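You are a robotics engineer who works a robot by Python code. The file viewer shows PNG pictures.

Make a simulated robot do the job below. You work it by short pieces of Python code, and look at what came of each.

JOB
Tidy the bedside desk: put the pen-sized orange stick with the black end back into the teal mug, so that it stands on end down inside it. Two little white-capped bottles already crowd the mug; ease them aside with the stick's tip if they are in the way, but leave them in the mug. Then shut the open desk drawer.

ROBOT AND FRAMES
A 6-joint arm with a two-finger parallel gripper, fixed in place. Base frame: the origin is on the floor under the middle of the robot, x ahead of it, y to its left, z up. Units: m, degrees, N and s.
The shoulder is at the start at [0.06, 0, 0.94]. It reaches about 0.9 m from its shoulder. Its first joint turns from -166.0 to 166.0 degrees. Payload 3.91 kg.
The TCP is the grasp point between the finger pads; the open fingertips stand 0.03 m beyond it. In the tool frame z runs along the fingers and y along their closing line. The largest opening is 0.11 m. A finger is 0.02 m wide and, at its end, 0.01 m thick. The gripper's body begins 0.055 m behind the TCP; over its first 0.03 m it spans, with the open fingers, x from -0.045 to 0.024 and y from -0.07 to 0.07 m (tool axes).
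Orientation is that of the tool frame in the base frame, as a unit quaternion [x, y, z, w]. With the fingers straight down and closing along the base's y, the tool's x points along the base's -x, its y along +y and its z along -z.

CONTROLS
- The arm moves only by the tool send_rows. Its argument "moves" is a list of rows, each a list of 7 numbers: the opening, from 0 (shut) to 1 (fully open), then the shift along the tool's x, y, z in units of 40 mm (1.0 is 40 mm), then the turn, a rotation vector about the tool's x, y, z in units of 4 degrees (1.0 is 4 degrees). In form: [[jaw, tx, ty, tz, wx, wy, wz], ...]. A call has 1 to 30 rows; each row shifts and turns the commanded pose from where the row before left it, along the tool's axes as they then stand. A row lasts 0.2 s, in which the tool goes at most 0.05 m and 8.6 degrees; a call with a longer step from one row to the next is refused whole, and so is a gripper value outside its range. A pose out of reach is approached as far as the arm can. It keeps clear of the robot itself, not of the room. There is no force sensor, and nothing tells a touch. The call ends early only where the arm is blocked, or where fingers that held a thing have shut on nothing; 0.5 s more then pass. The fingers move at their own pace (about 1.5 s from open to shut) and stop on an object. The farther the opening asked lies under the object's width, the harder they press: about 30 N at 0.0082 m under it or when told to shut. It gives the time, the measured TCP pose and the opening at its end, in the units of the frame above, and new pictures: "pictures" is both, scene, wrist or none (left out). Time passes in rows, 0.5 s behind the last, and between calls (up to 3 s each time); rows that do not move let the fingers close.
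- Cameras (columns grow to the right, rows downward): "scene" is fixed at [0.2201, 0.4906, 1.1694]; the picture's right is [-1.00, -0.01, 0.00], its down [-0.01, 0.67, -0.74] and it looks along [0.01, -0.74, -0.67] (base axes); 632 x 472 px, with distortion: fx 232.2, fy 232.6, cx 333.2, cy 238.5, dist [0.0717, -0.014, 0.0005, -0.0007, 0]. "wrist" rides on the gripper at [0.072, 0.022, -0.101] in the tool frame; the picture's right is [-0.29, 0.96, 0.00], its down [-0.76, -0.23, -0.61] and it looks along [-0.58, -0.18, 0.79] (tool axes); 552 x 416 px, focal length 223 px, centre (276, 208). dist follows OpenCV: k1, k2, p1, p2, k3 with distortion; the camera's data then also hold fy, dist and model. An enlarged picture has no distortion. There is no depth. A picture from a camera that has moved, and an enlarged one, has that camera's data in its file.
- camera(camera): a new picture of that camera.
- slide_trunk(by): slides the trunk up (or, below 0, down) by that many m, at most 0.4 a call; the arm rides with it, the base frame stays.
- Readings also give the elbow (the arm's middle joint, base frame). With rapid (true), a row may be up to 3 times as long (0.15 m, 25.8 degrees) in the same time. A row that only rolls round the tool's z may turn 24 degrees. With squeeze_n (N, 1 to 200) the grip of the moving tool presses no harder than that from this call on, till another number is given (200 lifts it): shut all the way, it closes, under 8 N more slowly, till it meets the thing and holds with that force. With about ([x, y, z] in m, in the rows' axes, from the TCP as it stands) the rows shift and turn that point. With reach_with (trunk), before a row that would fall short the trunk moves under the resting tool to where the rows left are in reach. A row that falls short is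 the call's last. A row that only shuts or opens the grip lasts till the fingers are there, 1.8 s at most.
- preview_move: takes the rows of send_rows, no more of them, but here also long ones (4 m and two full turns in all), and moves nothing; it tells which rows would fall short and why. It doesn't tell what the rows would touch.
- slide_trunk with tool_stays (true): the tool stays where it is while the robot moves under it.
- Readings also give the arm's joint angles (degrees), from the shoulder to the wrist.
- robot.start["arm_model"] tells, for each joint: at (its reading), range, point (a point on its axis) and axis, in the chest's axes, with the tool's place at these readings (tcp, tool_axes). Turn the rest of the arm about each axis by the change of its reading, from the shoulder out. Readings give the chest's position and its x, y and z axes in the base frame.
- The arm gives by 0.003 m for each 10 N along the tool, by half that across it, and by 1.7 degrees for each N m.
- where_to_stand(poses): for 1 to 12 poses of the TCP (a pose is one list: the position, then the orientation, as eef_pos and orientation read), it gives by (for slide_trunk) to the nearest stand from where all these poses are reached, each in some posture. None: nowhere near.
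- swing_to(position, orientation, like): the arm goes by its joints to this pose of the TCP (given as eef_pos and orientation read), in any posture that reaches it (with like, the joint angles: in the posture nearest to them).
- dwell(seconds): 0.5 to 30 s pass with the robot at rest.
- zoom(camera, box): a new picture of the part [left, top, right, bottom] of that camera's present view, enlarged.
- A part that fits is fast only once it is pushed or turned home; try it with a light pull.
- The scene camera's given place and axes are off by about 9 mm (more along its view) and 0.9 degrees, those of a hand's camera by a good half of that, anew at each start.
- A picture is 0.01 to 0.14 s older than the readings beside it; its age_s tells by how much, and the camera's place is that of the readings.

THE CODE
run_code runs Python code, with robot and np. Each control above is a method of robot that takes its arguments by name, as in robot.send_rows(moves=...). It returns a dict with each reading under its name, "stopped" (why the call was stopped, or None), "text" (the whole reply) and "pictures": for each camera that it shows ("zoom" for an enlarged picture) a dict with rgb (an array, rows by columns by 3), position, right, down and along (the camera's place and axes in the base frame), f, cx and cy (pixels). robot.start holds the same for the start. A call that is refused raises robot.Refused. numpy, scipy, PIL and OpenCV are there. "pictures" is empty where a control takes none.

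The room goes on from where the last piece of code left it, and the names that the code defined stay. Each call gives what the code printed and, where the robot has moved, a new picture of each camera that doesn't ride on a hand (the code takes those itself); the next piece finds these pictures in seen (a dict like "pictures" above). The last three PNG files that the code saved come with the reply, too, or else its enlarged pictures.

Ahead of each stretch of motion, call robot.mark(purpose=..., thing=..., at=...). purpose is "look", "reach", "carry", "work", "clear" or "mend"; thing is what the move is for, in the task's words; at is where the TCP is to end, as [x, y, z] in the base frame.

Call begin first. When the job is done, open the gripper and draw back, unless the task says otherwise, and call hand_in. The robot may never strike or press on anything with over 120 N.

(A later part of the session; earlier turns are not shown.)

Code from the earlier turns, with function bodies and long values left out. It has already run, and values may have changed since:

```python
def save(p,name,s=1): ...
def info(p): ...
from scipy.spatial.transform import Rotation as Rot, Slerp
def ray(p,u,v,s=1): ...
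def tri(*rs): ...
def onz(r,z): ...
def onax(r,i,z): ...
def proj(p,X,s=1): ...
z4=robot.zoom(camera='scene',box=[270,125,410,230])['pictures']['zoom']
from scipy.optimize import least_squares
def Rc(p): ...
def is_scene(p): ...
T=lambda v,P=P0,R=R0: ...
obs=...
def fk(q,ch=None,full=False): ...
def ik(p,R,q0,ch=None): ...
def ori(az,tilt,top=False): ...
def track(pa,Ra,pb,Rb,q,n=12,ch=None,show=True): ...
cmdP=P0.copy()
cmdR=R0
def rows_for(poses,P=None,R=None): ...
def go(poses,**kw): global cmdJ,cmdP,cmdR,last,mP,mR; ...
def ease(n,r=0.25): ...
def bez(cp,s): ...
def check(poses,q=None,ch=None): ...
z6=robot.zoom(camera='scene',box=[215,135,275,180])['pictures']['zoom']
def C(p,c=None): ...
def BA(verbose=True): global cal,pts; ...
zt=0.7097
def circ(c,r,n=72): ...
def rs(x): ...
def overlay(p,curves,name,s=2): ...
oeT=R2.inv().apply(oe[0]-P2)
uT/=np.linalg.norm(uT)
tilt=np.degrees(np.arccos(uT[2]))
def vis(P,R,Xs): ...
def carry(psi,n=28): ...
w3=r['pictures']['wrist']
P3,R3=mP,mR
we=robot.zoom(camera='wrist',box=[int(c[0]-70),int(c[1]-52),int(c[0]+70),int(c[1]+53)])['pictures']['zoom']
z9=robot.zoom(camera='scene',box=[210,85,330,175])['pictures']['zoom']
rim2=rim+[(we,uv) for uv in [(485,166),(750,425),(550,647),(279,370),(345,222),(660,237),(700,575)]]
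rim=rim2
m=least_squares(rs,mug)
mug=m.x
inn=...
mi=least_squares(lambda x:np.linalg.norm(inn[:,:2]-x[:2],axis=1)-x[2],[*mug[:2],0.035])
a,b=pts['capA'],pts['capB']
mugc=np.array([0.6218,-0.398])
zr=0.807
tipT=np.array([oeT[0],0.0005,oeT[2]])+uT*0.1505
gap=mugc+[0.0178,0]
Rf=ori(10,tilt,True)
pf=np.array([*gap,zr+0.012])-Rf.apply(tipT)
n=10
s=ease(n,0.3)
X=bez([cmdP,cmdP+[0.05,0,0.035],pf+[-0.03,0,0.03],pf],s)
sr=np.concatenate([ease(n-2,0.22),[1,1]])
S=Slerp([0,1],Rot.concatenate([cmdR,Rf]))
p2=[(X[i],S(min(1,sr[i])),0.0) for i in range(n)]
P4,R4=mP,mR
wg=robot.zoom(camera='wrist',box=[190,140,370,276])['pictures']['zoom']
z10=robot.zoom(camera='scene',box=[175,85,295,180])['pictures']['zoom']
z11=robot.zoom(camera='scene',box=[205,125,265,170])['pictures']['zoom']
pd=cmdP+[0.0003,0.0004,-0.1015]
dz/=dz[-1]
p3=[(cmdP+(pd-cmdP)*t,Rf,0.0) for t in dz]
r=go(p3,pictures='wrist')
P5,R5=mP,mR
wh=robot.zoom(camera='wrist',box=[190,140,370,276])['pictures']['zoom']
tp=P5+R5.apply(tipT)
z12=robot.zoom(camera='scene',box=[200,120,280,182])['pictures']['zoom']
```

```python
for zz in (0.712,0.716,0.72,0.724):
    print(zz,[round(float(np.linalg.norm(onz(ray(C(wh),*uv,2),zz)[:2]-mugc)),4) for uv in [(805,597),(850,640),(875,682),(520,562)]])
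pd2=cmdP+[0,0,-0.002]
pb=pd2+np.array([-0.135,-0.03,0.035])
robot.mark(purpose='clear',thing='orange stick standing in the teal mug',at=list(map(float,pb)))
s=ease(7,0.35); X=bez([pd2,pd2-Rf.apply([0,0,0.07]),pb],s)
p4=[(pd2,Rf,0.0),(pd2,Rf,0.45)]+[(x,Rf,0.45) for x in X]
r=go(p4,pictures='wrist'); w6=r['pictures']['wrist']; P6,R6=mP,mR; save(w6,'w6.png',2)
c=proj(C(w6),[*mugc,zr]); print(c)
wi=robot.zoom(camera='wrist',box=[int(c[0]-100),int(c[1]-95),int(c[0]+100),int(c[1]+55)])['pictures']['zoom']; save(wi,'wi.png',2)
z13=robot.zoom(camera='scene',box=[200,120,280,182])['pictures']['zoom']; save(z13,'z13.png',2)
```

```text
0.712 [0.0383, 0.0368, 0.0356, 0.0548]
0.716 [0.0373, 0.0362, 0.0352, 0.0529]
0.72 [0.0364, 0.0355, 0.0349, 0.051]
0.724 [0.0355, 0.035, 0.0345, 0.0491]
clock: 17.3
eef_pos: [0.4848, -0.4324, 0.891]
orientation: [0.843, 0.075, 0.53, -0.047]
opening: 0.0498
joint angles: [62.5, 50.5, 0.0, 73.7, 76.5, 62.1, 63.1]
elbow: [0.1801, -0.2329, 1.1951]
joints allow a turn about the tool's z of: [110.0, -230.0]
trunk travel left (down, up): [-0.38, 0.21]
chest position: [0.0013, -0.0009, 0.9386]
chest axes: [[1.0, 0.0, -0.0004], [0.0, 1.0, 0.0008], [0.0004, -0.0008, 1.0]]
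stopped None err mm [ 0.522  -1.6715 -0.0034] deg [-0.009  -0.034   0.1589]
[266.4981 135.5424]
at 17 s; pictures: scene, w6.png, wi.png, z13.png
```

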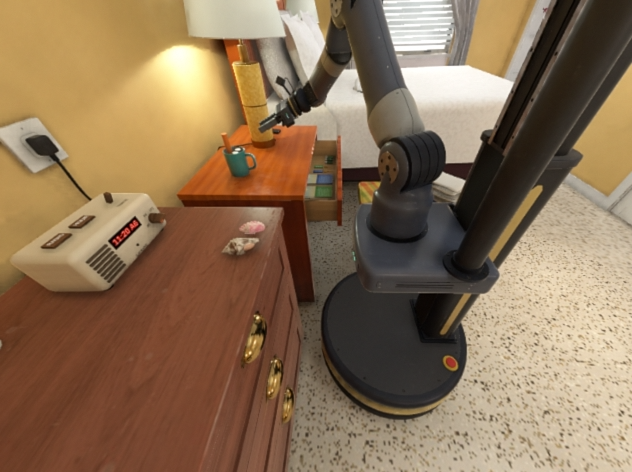

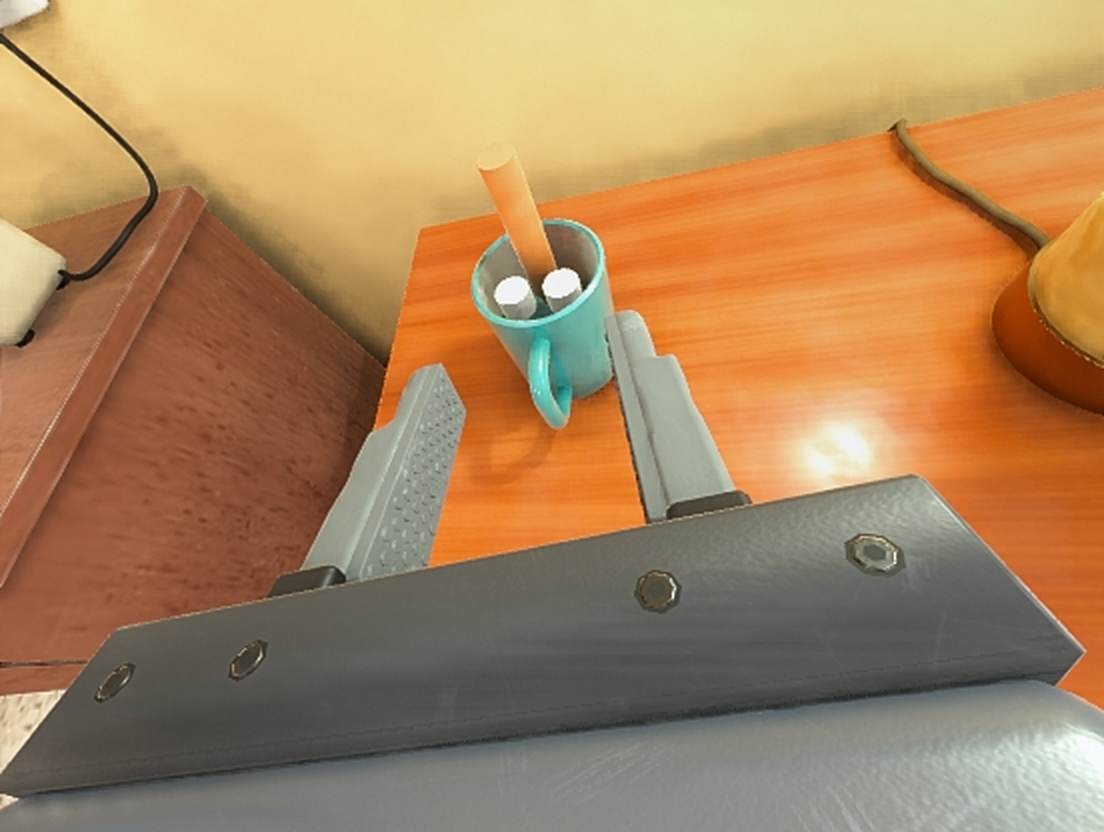

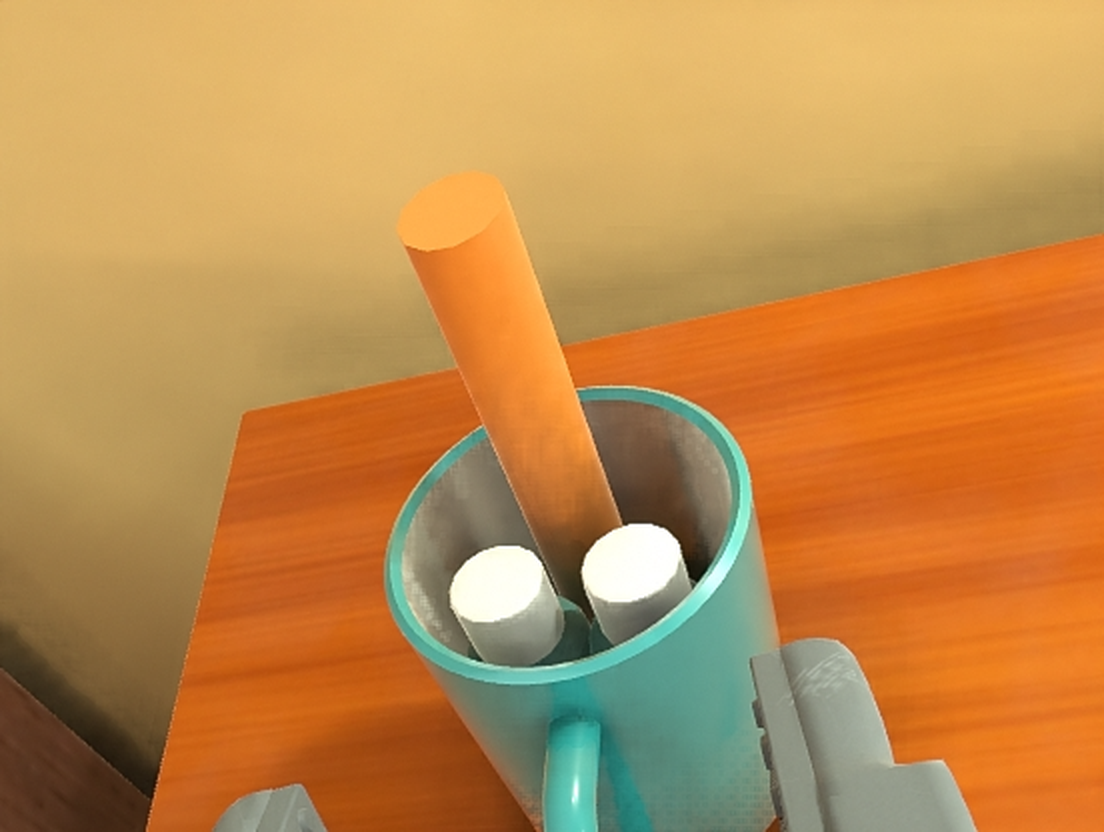

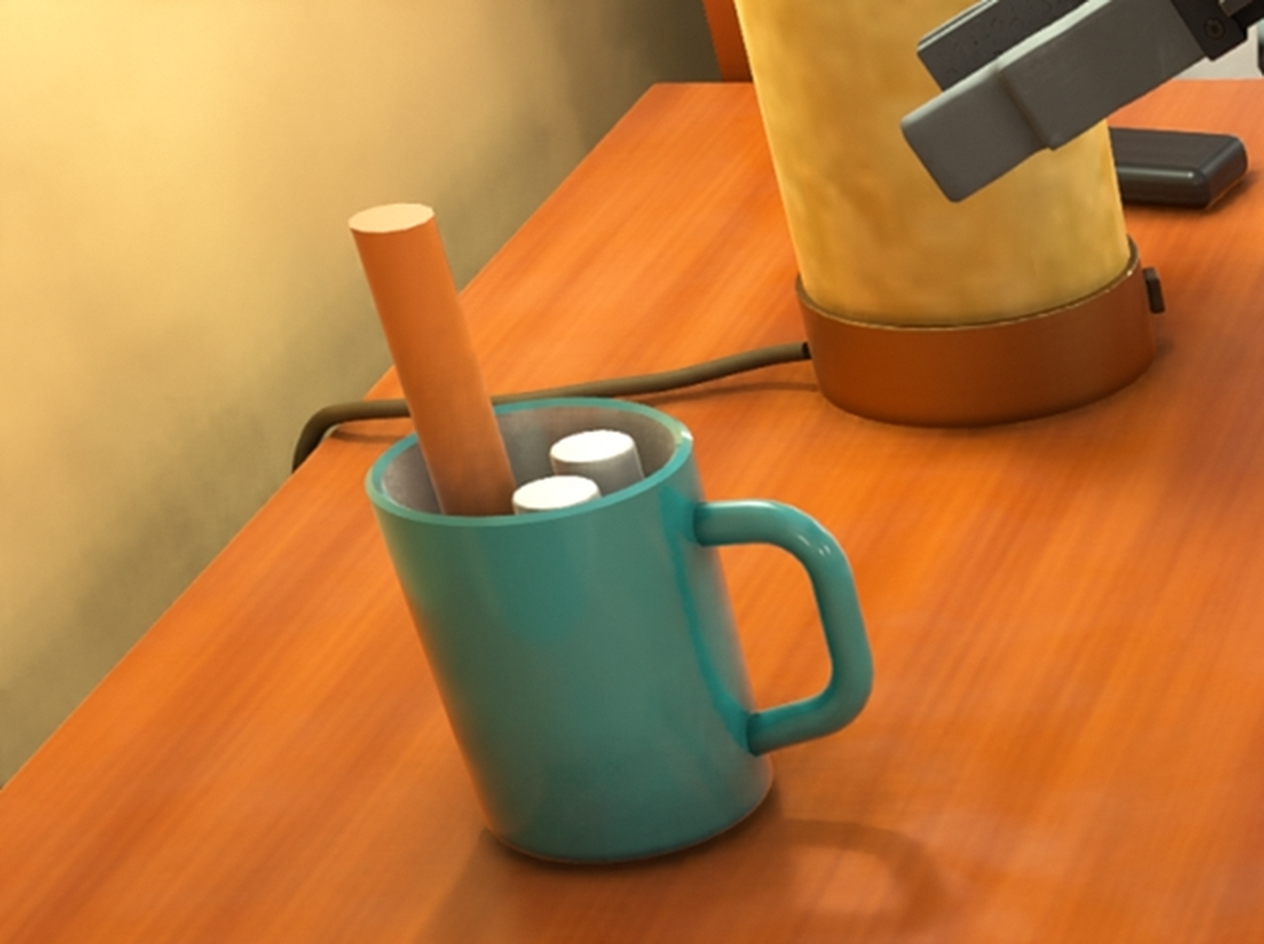

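```python
print('stick top',tri(ray(C(z13),391,218,2),ray(C(wi),451,210,2)))
print('near top outer',tri(ray(C(z4),647,668,2),ray(C(w3),48,690,2)))
for zz in (0.66,0.67,0.68): 
    X=onz(ray(C(z4),647,668,2),zz); print(X,onax(ray(C(z4),647,905,2),1,X[1]),onz(ray(C(z4),609,668,2),zz))
print('top underside',onax(ray(C(z4),300,675,2),1,-0.236), 'side panel front',onax(ray(C(z4),322,900,2),1,-0.238),onax(ray(C(z4),336,900,2),1,-0.256))
za=robot.zoom(camera='scene',box=[315,135,385,225])['pictures']['zoom']; save(za,'za.png',2)
zb=robot.zoom(camera='scene',box=[290,110,490,260])['pictures']['zoom']; save(zb,'zb.png',2)
for zz in (0.1,0.3,0.45): print('stool',onz(ray(C(z4),810,510,2),zz))
```

```text
stick top (array([ 0.6382, -0.397 ,  0.8666]), [0.0001, 0.0001])
near top outer (array([ 0.2054, -0.2741,  0.6663]), [0.0005, 0.0005])
[ 0.2048 -0.2842  0.66  ] [ 0.2028 -0.2842  0.5264] [ 0.2214 -0.2842  0.66  ]
[ 0.2051 -0.2688  0.67  ] [ 0.2032 -0.2688  0.5391] [ 0.2213 -0.2688  0.67  ]
[ 0.2054 -0.2535  0.68  ] [ 0.2035 -0.2535  0.5517] [ 0.2213 -0.2535  0.68  ]
top underside [ 0.3484 -0.236   0.6878] side panel front [ 0.3504 -0.238   0.5667] [ 0.3471 -0.256   0.552 ]
stool [ 0.0204 -1.4342  0.1   ]
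stool [ 0.0577 -1.0729  0.3   ]
stool [ 0.0856 -0.8019  0.45  ]
at 17 s; pictures: za.png, zb.png
```

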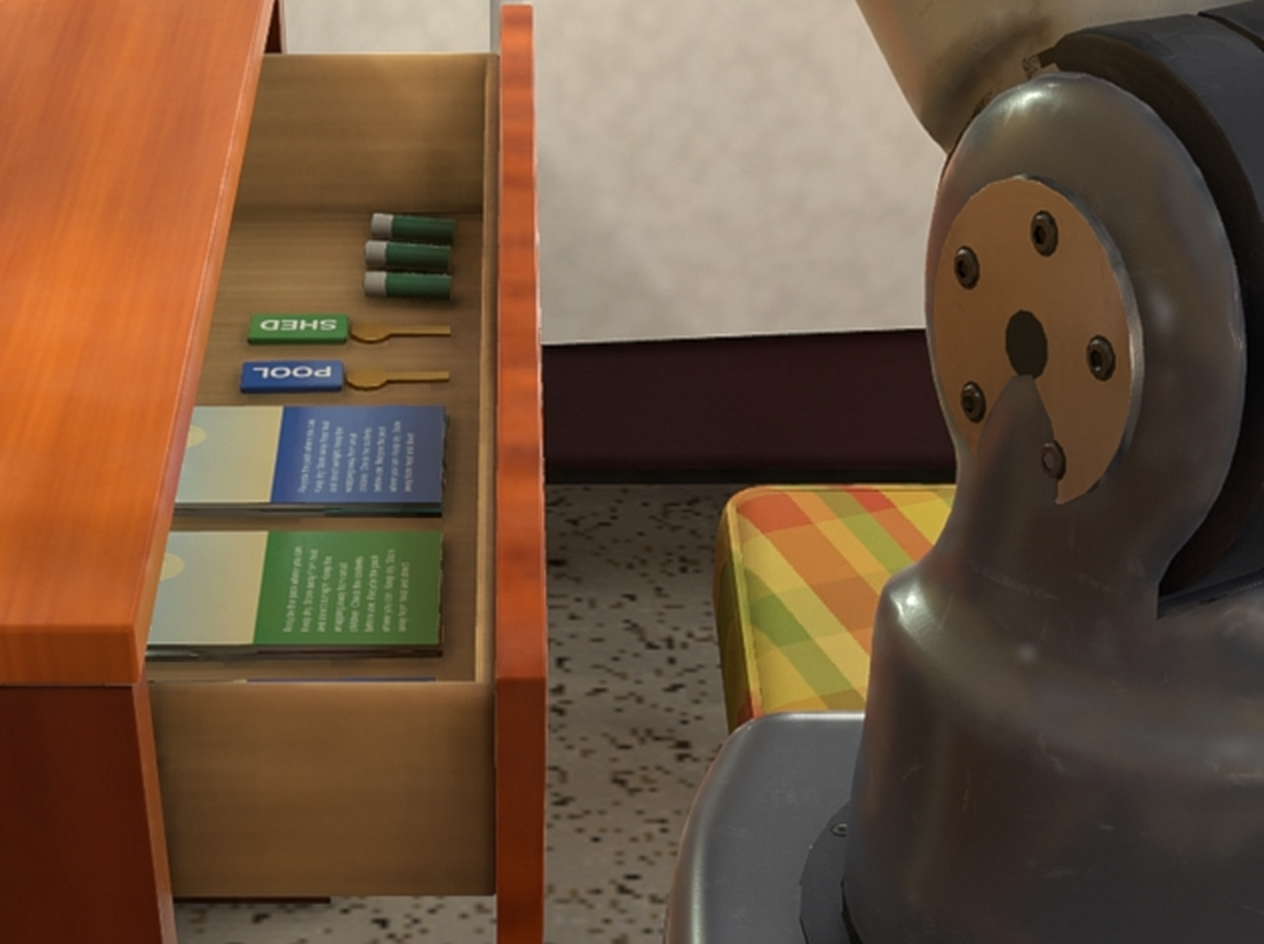

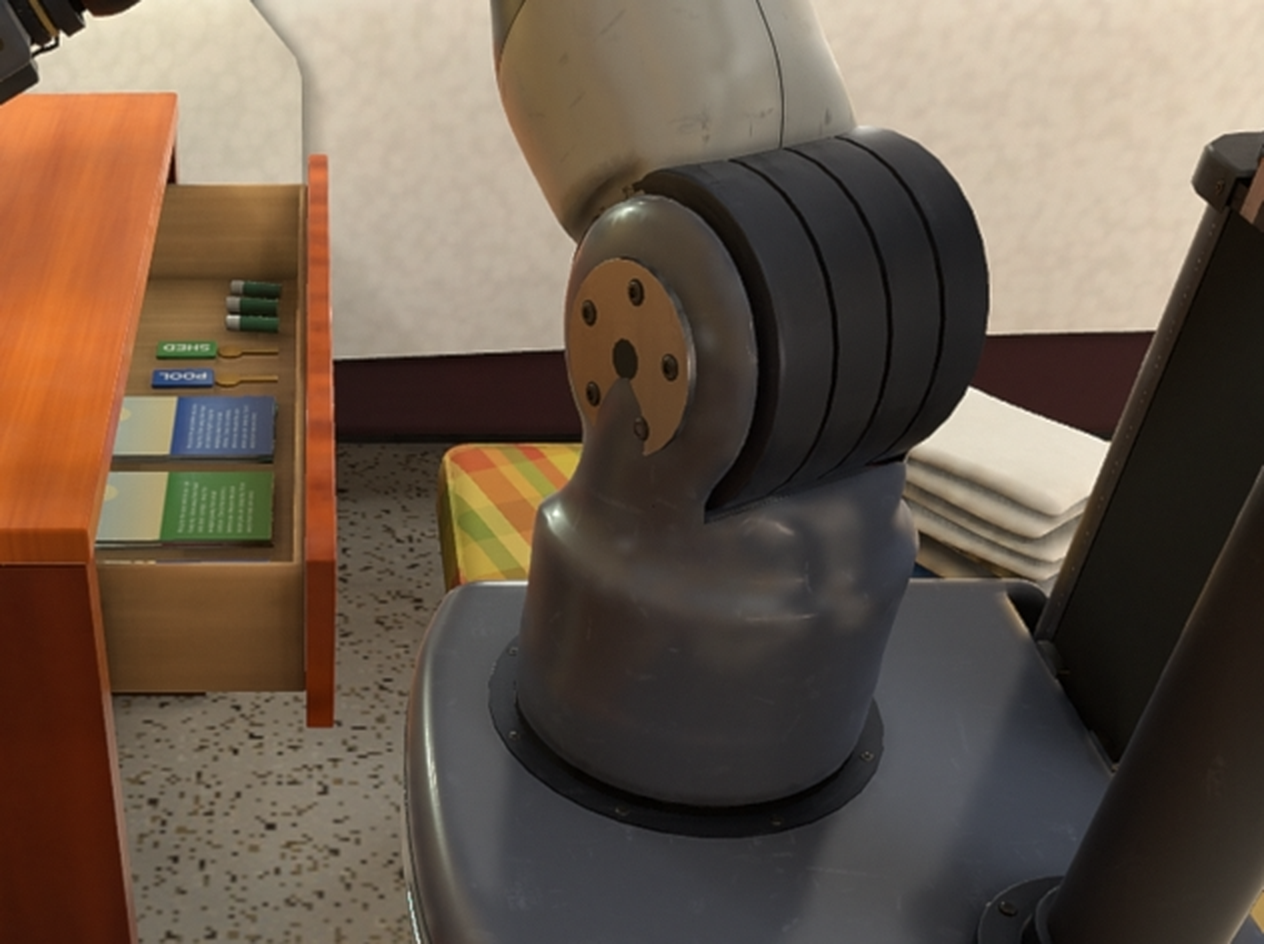

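```python
Rp=ori(0,60,True); pp=np.array([0.15,-0.535,0.64])
n=17; s=ease(n,0.25); X=bez([cmdP,[0.30,-0.47,0.90],[0.11,-0.535,0.80],pp],s); S=Slerp([0,1],Rot.concatenate([cmdR,Rp]))
p5=[(X[i],S(min(1,s[i])),max(0,0.45*(1-1.3*s[i]))) for i in range(n)]
q=check(p5)
print(ik(np.array([0.335,-0.535,0.64]),Rp,q))
pv=robot.preview_move(moves=rows_for(p5+[(pp+[0.04*k,0,0],Rp,0) for k in range(1,6)])); print(pv['text'])
if 'every row' in pv['text']:
    robot.mark(purpose='reach',thing='open desk drawer',at=list(map(float,pp)))
    r=go(p5,pictures='wrist'); w7=r['pictures']['wrist']; P7,R7=mP,mR; save(w7,'w7.png',2)
    z14=robot.zoom(camera='scene',box=[270,125,410,230])['pictures']['zoom']; save(z14,'z14.png',2)
```

```text
[ 0.478 -0.432  0.891] [63 50 75 76 62 63] 0.0 wrist [ 0.3  -0.46  0.98] step 7 0.1
[ 0.46  -0.436  0.892] [65 49 76 76 63 62] 0.0 wrist [ 0.28 -0.47  0.98] step 19 0.4
[ 0.432 -0.443  0.891] [68 48 78 75 65 61] 0.0 wrist [ 0.25 -0.47  0.98] step 28 0.6
[ 0.399 -0.451  0.887] [72 48 79 73 67 59] 0.0 wrist [ 0.22 -0.48  0.98] step 34 0.8
[ 0.365 -0.459  0.882] [76 48 80 72 69 57] 0.0 wrist [ 0.18 -0.48  0.97] step 36 0.8
[ 0.331 -0.468  0.873] [80 49 80 70 71 55] 0.0 wrist [ 0.15 -0.49  0.97] step 36 0.8
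[ 0.299 -0.478  0.862] [83 50 80 69 73 54] 0.0 wrist [ 0.12 -0.5   0.96] step 36 0.8
[ 0.267 -0.487  0.849] [87 52 79 67 74 52] 0.0 wrist [ 0.09 -0.5   0.94] step 36 0.8
[ 0.237 -0.496  0.832] [90 55 77 65 75 50] 0.0 wrist [ 0.06 -0.51  0.93] step 36 0.8
[ 0.21  -0.505  0.811] [93 58 75 64 76 49] 0.0 wrist [ 0.03 -0.52  0.91] step 36 0.8
[ 0.185 -0.514  0.787] [96 61 73 63 77 47] 0.0 wrist [ 0.01 -0.52  0.89] step 36 0.8
[ 0.165 -0.522  0.759] [98 65 70 62 77 45] 0.0 wrist [-0.01 -0.53  0.86] step 36 0.8
[ 0.151 -0.528  0.727] [99 70 67 62 76 44] 0.0 wrist [-0.03 -0.53  0.83] step 36 0.8
[ 0.145 -0.533  0.693] [100  74  64  62  75  42] 0.0 wrist [-0.03 -0.54  0.79] step 34 0.8
[ 0.146 -0.534  0.665] [100  78  62  63  74  41] 0.0 wrist [-0.03 -0.54  0.77] step 28 0.6
[ 0.149 -0.535  0.646] [100  80  61  63  73  40] 0.0 wrist [-0.03 -0.54  0.75] step 19 0.4
[ 0.15  -0.535  0.64 ] [99 81 60 64 72 40] 0.0 wrist [-0.03 -0.53  0.74] step 7 0.1
(array([79.7071, 81.5867, 59.3718, 77.1064, 60.9099, 45.1583]), np.float64(1.4278704883764274e-15))
every row is in reach
clock: 21.6
eef_pos: [0.1486, -0.5361, 0.6415]
orientation: [0.866, 0.002, 0.501, -0.002]
opening: 0.0
joint angles: [99.4, 81.4, 0.0, 59.6, 63.4, 72.9, 40.5]
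elbow: [0.0018, -0.3508, 1.026]
joints allow a turn about the tool's z of: [130.0, -210.0]
trunk travel left (down, up): [-0.38, 0.21]
chest position: [-0.0008, -0.0018, 0.9397]
chest axes: [[1.0, 0.0, 0.0005], [0.0, 1.0, 0.0011], [-0.0005, -0.0011, 1.0]]
stopped None err mm [-1.4 -1.1  1.5] deg [ 0.0838 -0.1006  0.3129]
at 22 s; pictures: scene, w7.png, z14.png
```

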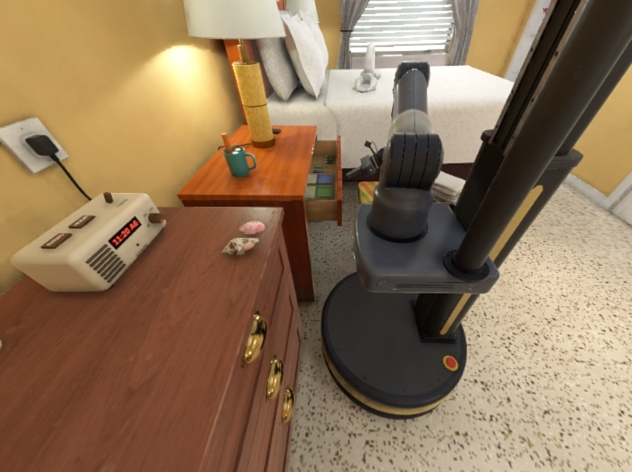

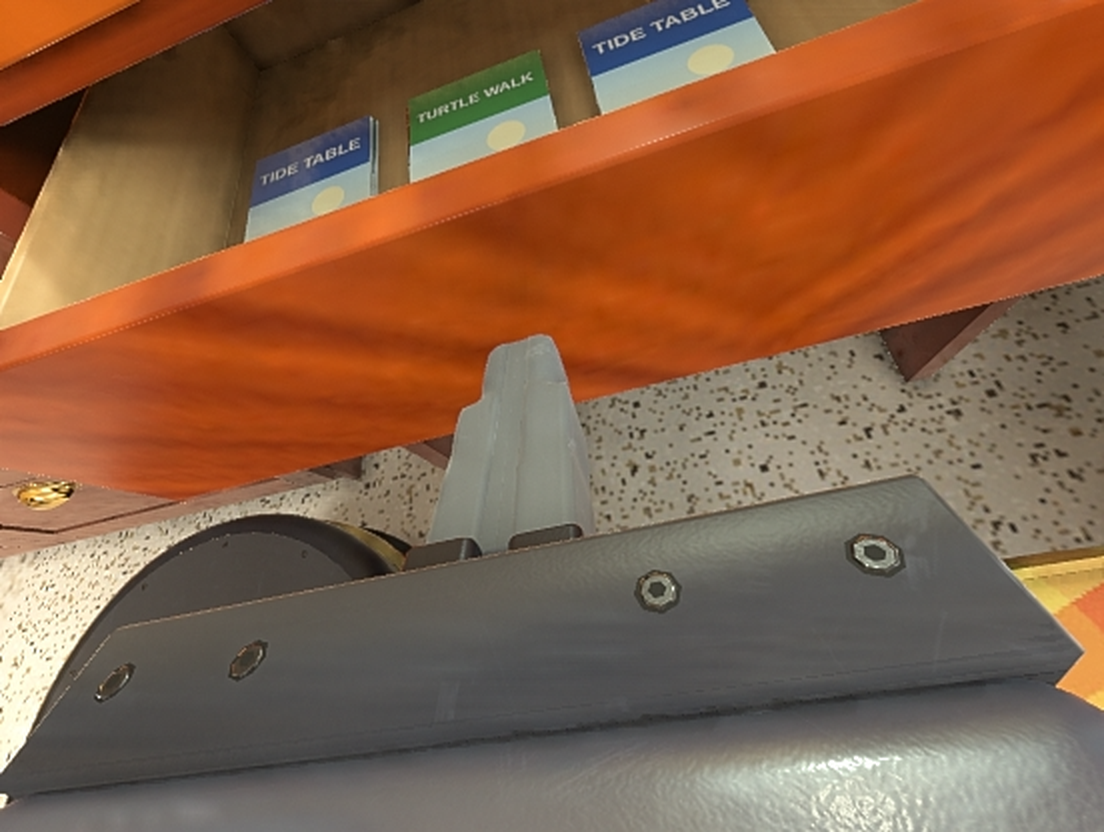

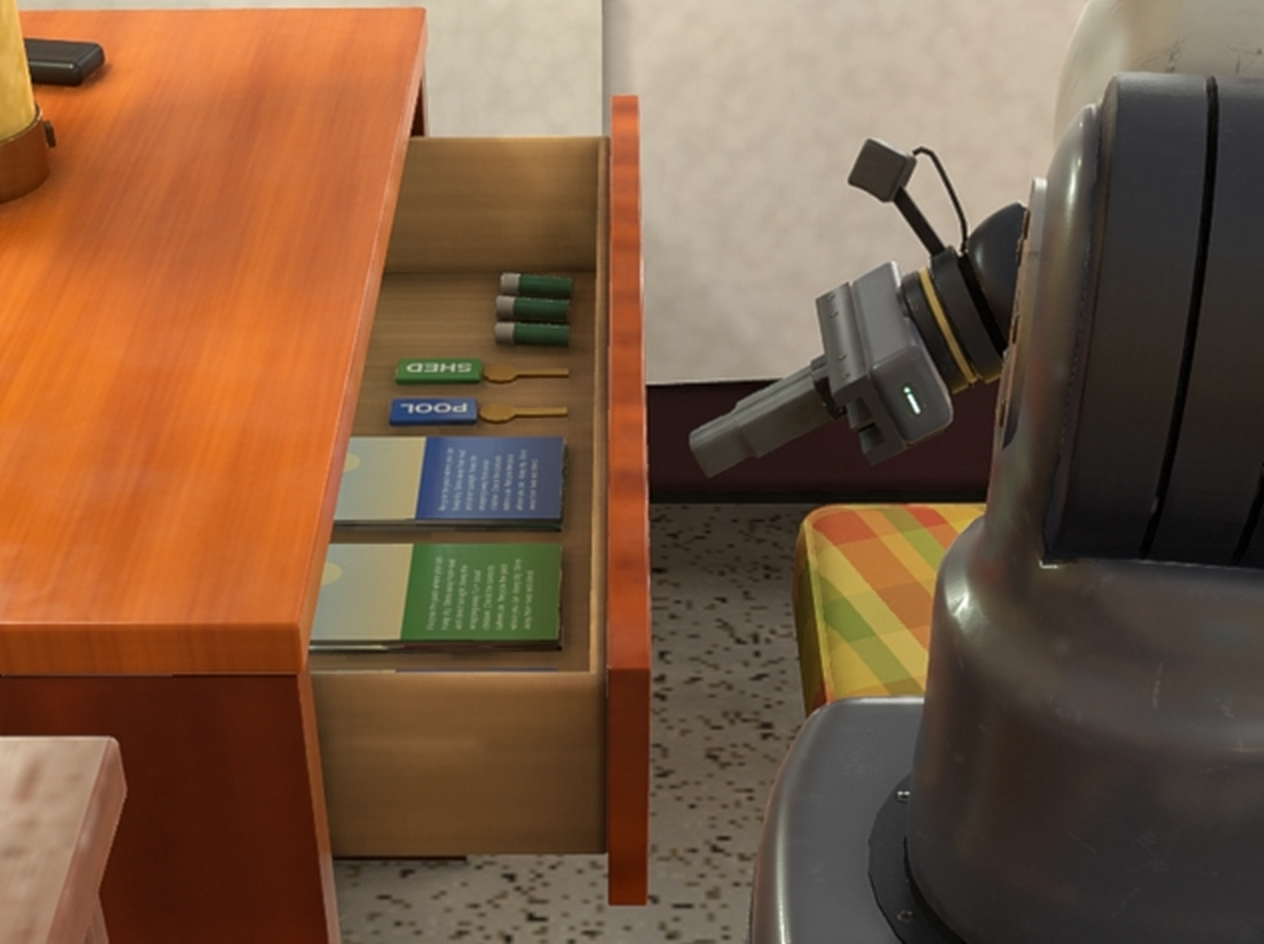

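```python
print('top lower edge',[onz(ray(C(w7),*uv,2),0.688) for uv in [(0,70),(160,0)]],'rail',[onz(ray(C(w7),*uv,2),0.669) for uv in [(0,126),(272,0)]],'front',[onz(ray(C(w7),*uv,2),0.666) for uv in [(0,368),(550,183),(1100,8)]])
dx=np.cumsum([6,11,9,8,11,14,15,15,15,15,13,11,8,5,2])/1000; print(dx[-1])
p6=[(pp+[x,0,0],Rp,0.0) for x in dx]
robot.mark(purpose='work',thing='open desk drawer',at=[0.321,-0.535,0.64])
r=go(p6,pictures='wrist'); w8=r['pictures']['wrist']; P8,R8=mP,mR; save(w8,'w8.png',2)
z15=robot.zoom(camera='scene',box=[270,125,410,230])['pictures']['zoom']; save(z15,'z15.png',2)
z16=robot.zoom(camera='scene',box=[280,185,345,234])['pictures']['zoom']; save(z16,'z16.png',2)
```

```text
top lower edge [array([ 0.3407, -0.3433,  0.688 ]), array([ 0.3321, -0.4285,  0.688 ])] rail [array([ 0.3549, -0.3012,  0.669 ]), array([ 0.3542, -0.4567,  0.669 ])] front [array([ 0.2005, -0.371 ,  0.666 ]), array([ 0.2006, -0.5559,  0.666 ]), array([ 0.1979, -0.6706,  0.666 ])]
0.158
clock: 25.0
eef_pos: [0.3038, -0.5361, 0.6422]
orientation: [0.866, -0.003, 0.5, 0.0]
opening: 0.0
joint angles: [82.9, 80.8, 0.0, 61.2, 75.6, 62.3, 43.7]
elbow: [0.1068, -0.3547, 1.0259]
joints allow a turn about the tool's z of: [120.0, -210.0]
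trunk travel left (down, up): [-0.38, 0.21]
chest position: [-0.0009, -0.0019, 0.9398]
chest axes: [[1.0, -0.0001, 0.0005], [0.0001, 1.0, 0.0012], [-0.0005, -0.0012, 1.0]]
stopped None err mm [-4.2 -1.1  2.2] deg [ 0.1719 -0.0015 -0.2977]
at 25 s; pictures: scene, w8.png, z15.png, z16.png
```

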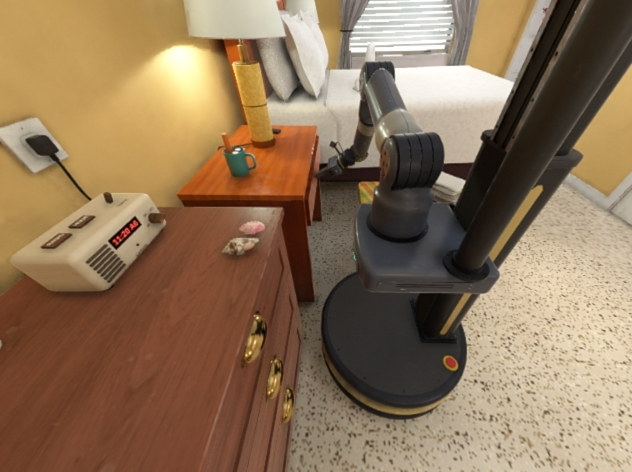

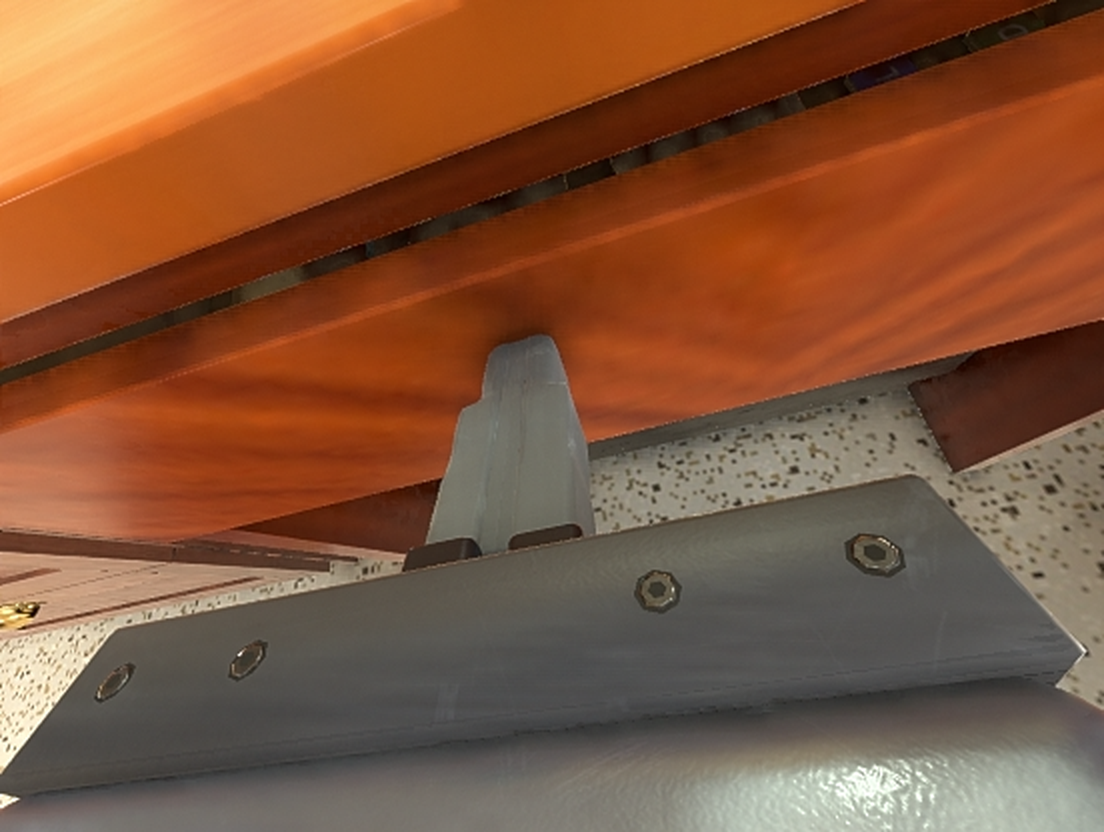

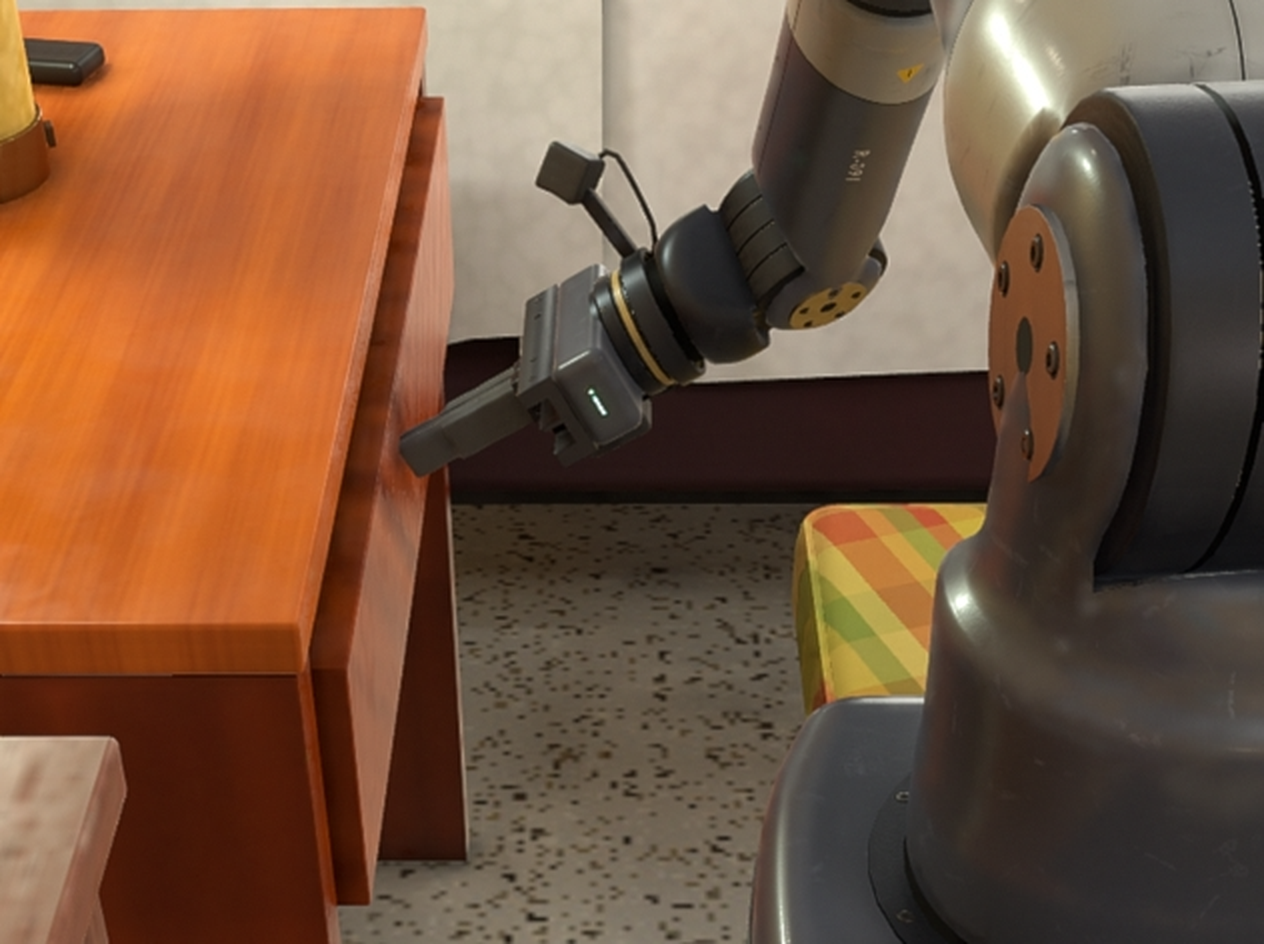

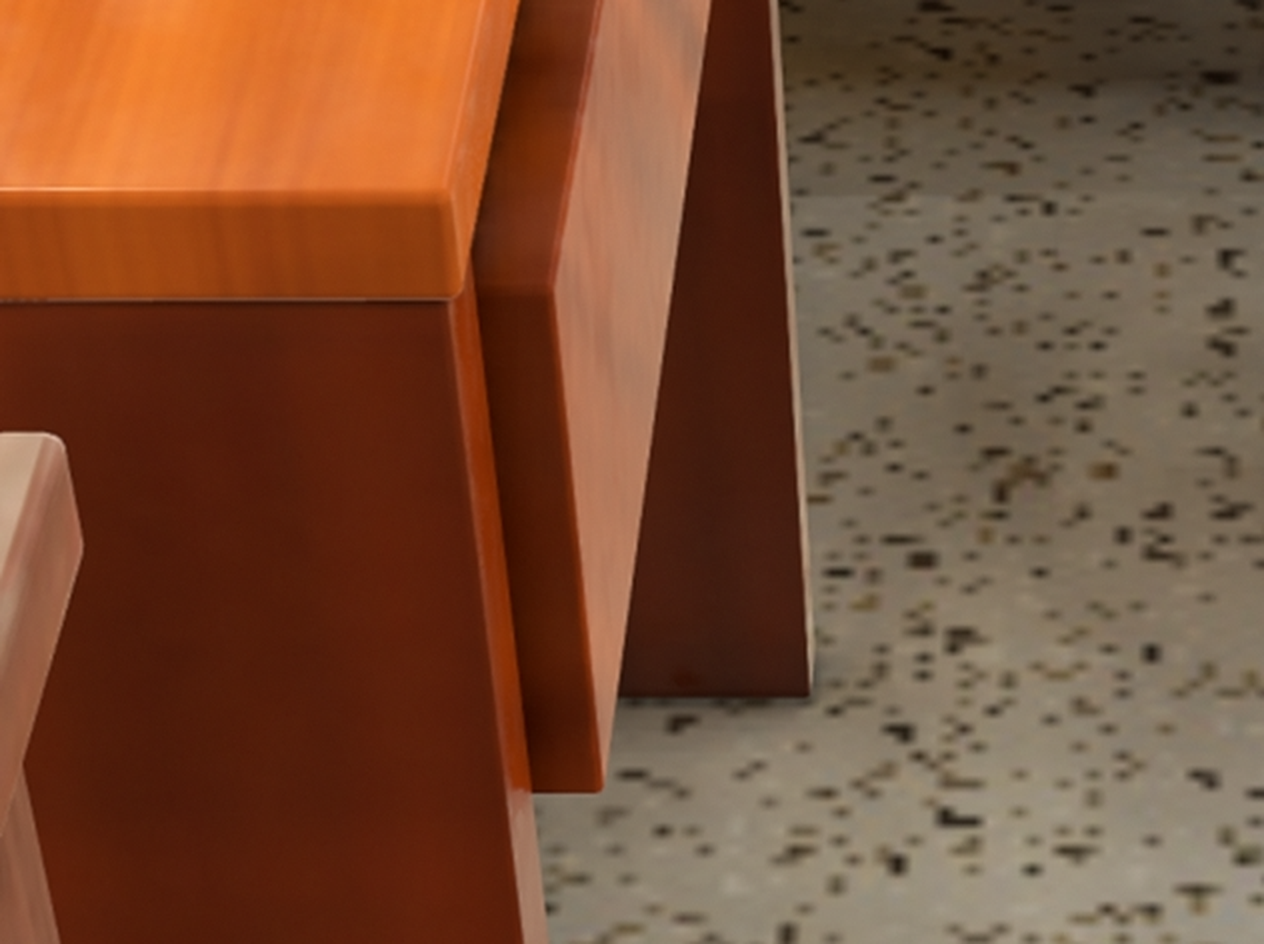

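```python
q=C(w8); print(q['position'])
def line_from(p,uvs):
    (o,d1),(_,d2)=[ray(C(p),*uv,2) for uv in uvs]; n=np.cross(d1,d2); return o,n/np.linalg.norm(n)
print('front outer',[onz(ray(q,*uv,2),0.666) for uv in [(0,434),(550,254),(1100,80)]])
print('front inner',[onz(ray(q,*uv,2),0.666) for uv in [(0,386),(566,191),(1100,8)]])
print('top lower edge',[onz(ray(q,*uv,2),0.688) for uv in [(0,324),(860,2)]])
print('top upper edge',[onz(ray(q,*uv,2),0.709) for uv in [(0,204),(460,6)]])
o1,n1=line_from(w7,[(0,126),(272,0)]); o2,n2=line_from(w8,[(0,370),(1055,0)])
for y in (-0.4,-0.55): print('rail bottom',np.linalg.solve(np.array([n1,n2,[0,1,0]]),[n1@o1,n2@o2,y]))
print('rail',[onax(ray(q,*uv,2),0,0.349) for uv in [(0,370),(563,174),(1055,0)]])
print('scene front corner',onax(ray(C(z16),555,291,2),1,-0.274),'side panel',onax(ray(C(z16),452,310,2),1,-0.236))
```

```text
[ 0.2596 -0.5609  0.7431]
front outer [array([ 0.3312, -0.3857,  0.666 ]), array([ 0.3329, -0.5519,  0.666 ]), array([ 0.3326, -0.6576,  0.666 ])]
front inner [array([ 0.3494, -0.3773,  0.666 ]), array([ 0.35  , -0.5586,  0.666 ]), array([ 0.3501, -0.6673,  0.666 ])]
top lower edge [array([ 0.3435, -0.4206,  0.688 ]), array([ 0.3437, -0.6135,  0.688 ])]
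top upper edge [array([ 0.3434, -0.4593,  0.709 ]), array([ 0.3427, -0.5511,  0.709 ])]
rail bottom [ 0.351  -0.4     0.6701]
rail bottom [ 0.3517 -0.55    0.6696]
rail [array([ 0.349 , -0.3879,  0.6716]), array([ 0.349 , -0.559 ,  0.6714]), array([ 0.349 , -0.6552,  0.6719])]
scene front corner [ 0.3342 -0.274   0.6651] side panel [ 0.3488 -0.236   0.6856]
at 25 s; pictures: none, as the robot has not moved
```

```python
p7=[(cmdP+[x,0,0],Rp,0.0) for x in np.cumsum([4,6,5,4,3])/1000]
robot.mark(purpose='work',thing='open desk drawer',at=[0.321,-0.535,0.64])
r=go(p7,pictures='wrist'); w9=r['pictures']['wrist']; P9,R9=mP,mR; save(w9,'w9.png',2)
z15=robot.zoom(camera='scene',box=[205,115,365,235])['pictures']['zoom']; save(z15,'z15.png',2)
z16=robot.zoom(camera='scene',box=[280,185,345,234])['pictures']['zoom']; save(z16,'z16.png',2)
```

```text
clock: 26.2
eef_pos: [0.3222, -0.5355, 0.6408]
orientation: [0.866, -0.003, 0.5, -0.001]
opening: 0.0
joint angles: [80.9, 81.1, 0.0, 60.2, 76.6, 61.4, 44.7]
elbow: [0.1147, -0.3501, 1.0244]
joints allow a turn about the tool's z of: [120.0, -210.0]
trunk travel left (down, up): [-0.38, 0.21]
chest position: [-0.0016, -0.0004, 0.9408]
chest axes: [[1.0, -0.0005, 0.001], [0.0005, 1.0, 0.0008], [-0.001, -0.0008, 1.0]]
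stopped None err mm [-7.8 -0.5  0.8] deg [ 0.2711 -0.0015 -0.2404]
at 26 s; pictures: scene, w9.png, z15.png, z16.png
```

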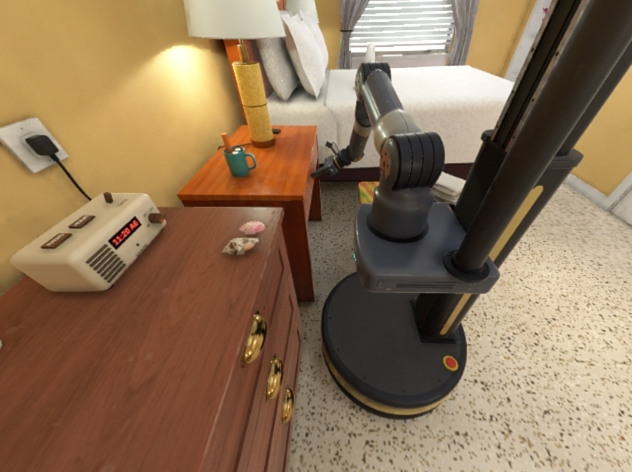

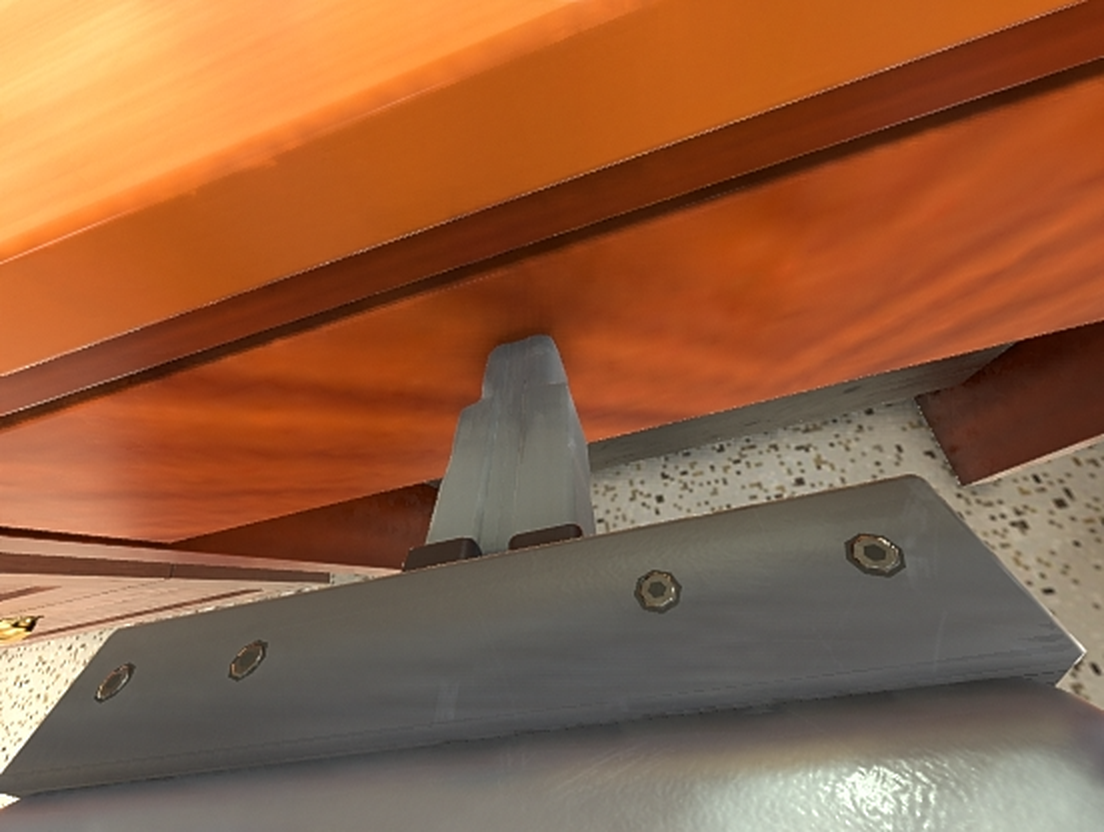

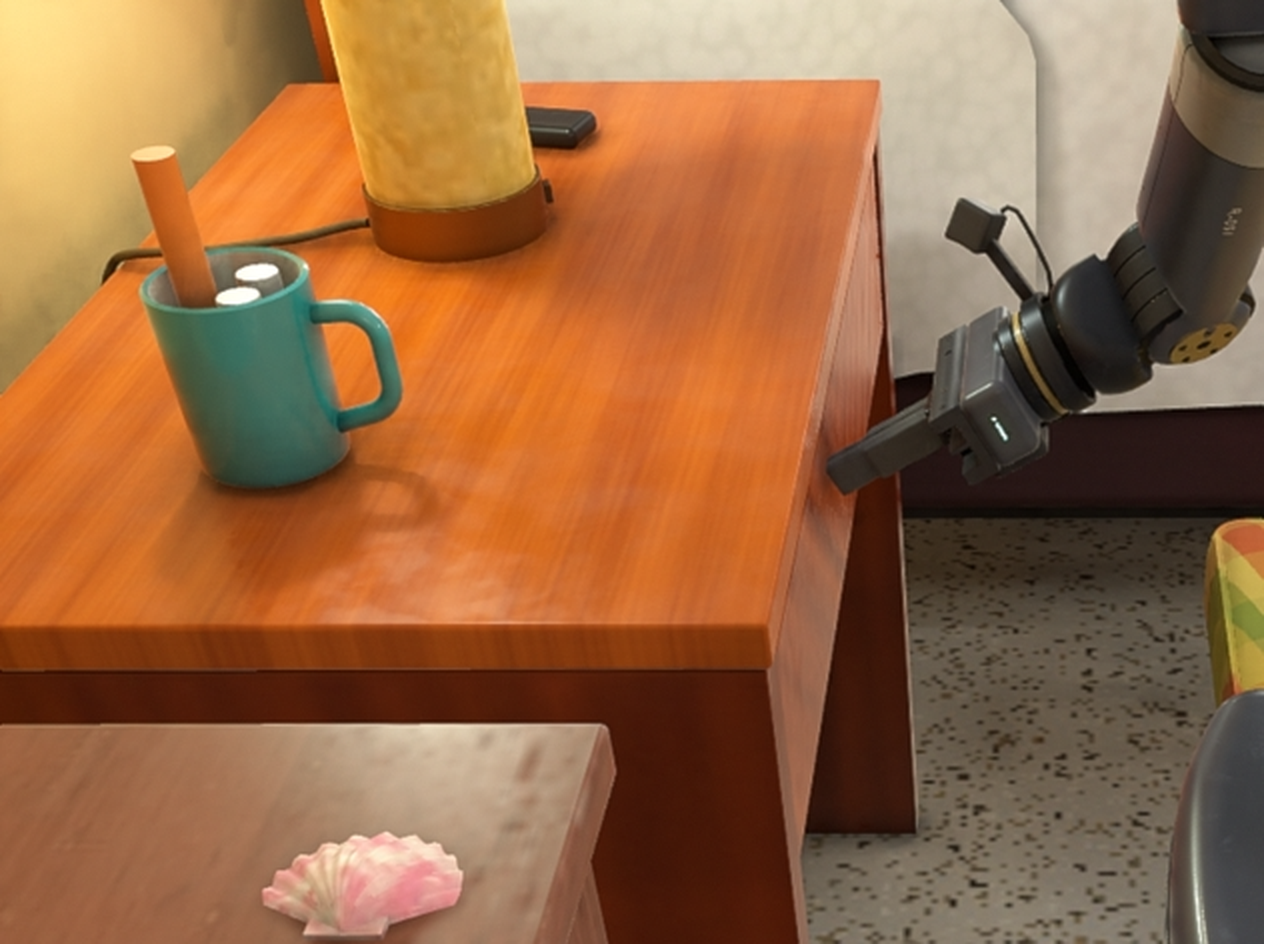

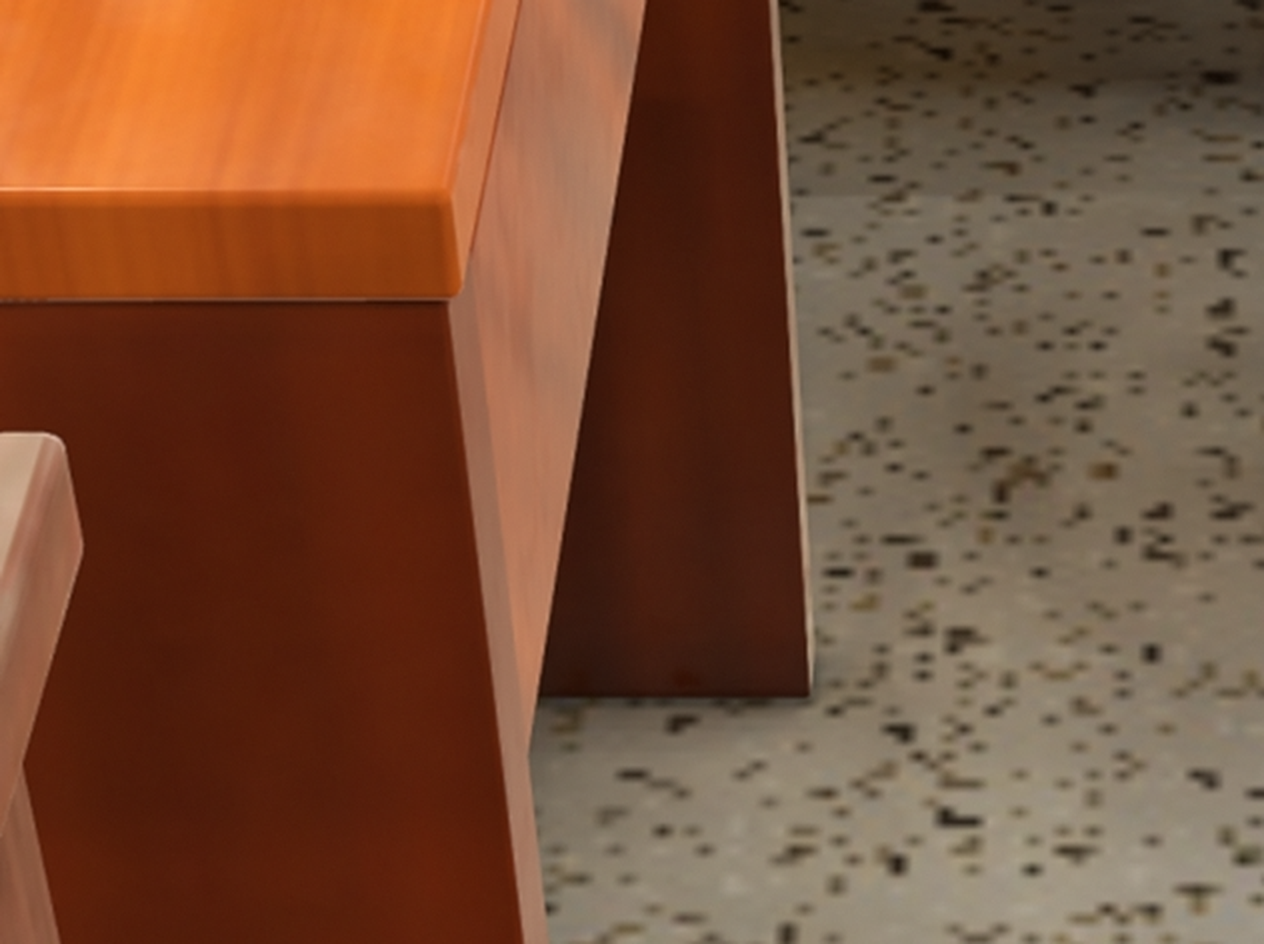

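```python
pe=np.array([0.20,-0.52,0.73]); s=ease(9,0.35); X=bez([cmdP,cmdP+[-0.08,0,0.0],pe],s)
p8=[(X[i],Rp,float(np.clip((i-1)/6,0,1))) for i in range(9)]
robot.mark(purpose='clear',thing='shut desk drawer',at=list(map(float,pe)))
r=go(p8,pictures='wrist'); save(r['pictures']['wrist'],'w10.png',2)
z17=robot.zoom(camera='scene',box=[205,115,365,235])['pictures']['zoom']; save(z17,'z17.png',2)
z18=robot.zoom(camera='scene',box=[280,185,345,234])['pictures']['zoom']; save(z18,'z18.png',2)
```

```text
clock: 28.4
eef_pos: [0.1998, -0.5207, 0.7314]
orientation: [0.866, -0.003, 0.501, 0.0]
opening: 0.1099
joint angles: [94.1, 67.2, 0.0, 72.0, 66.9, 70.2, 43.9]
elbow: [0.0364, -0.325, 1.1109]
joints allow a turn about the tool's z of: [120.0, -210.0]
trunk travel left (down, up): [-0.38, 0.21]
chest position: [0.0002, -0.0006, 0.9392]
chest axes: [[1.0, 0.0, 0.0003], [0.0, 1.0, 0.001], [-0.0003, -0.001, 1.0]]
stopped None err mm [-0.2 -0.7  1.4] deg [ 0.1718 -0.1006 -0.2976]
at 28 s; pictures: scene, w10.png, z17.png, z18.png
```

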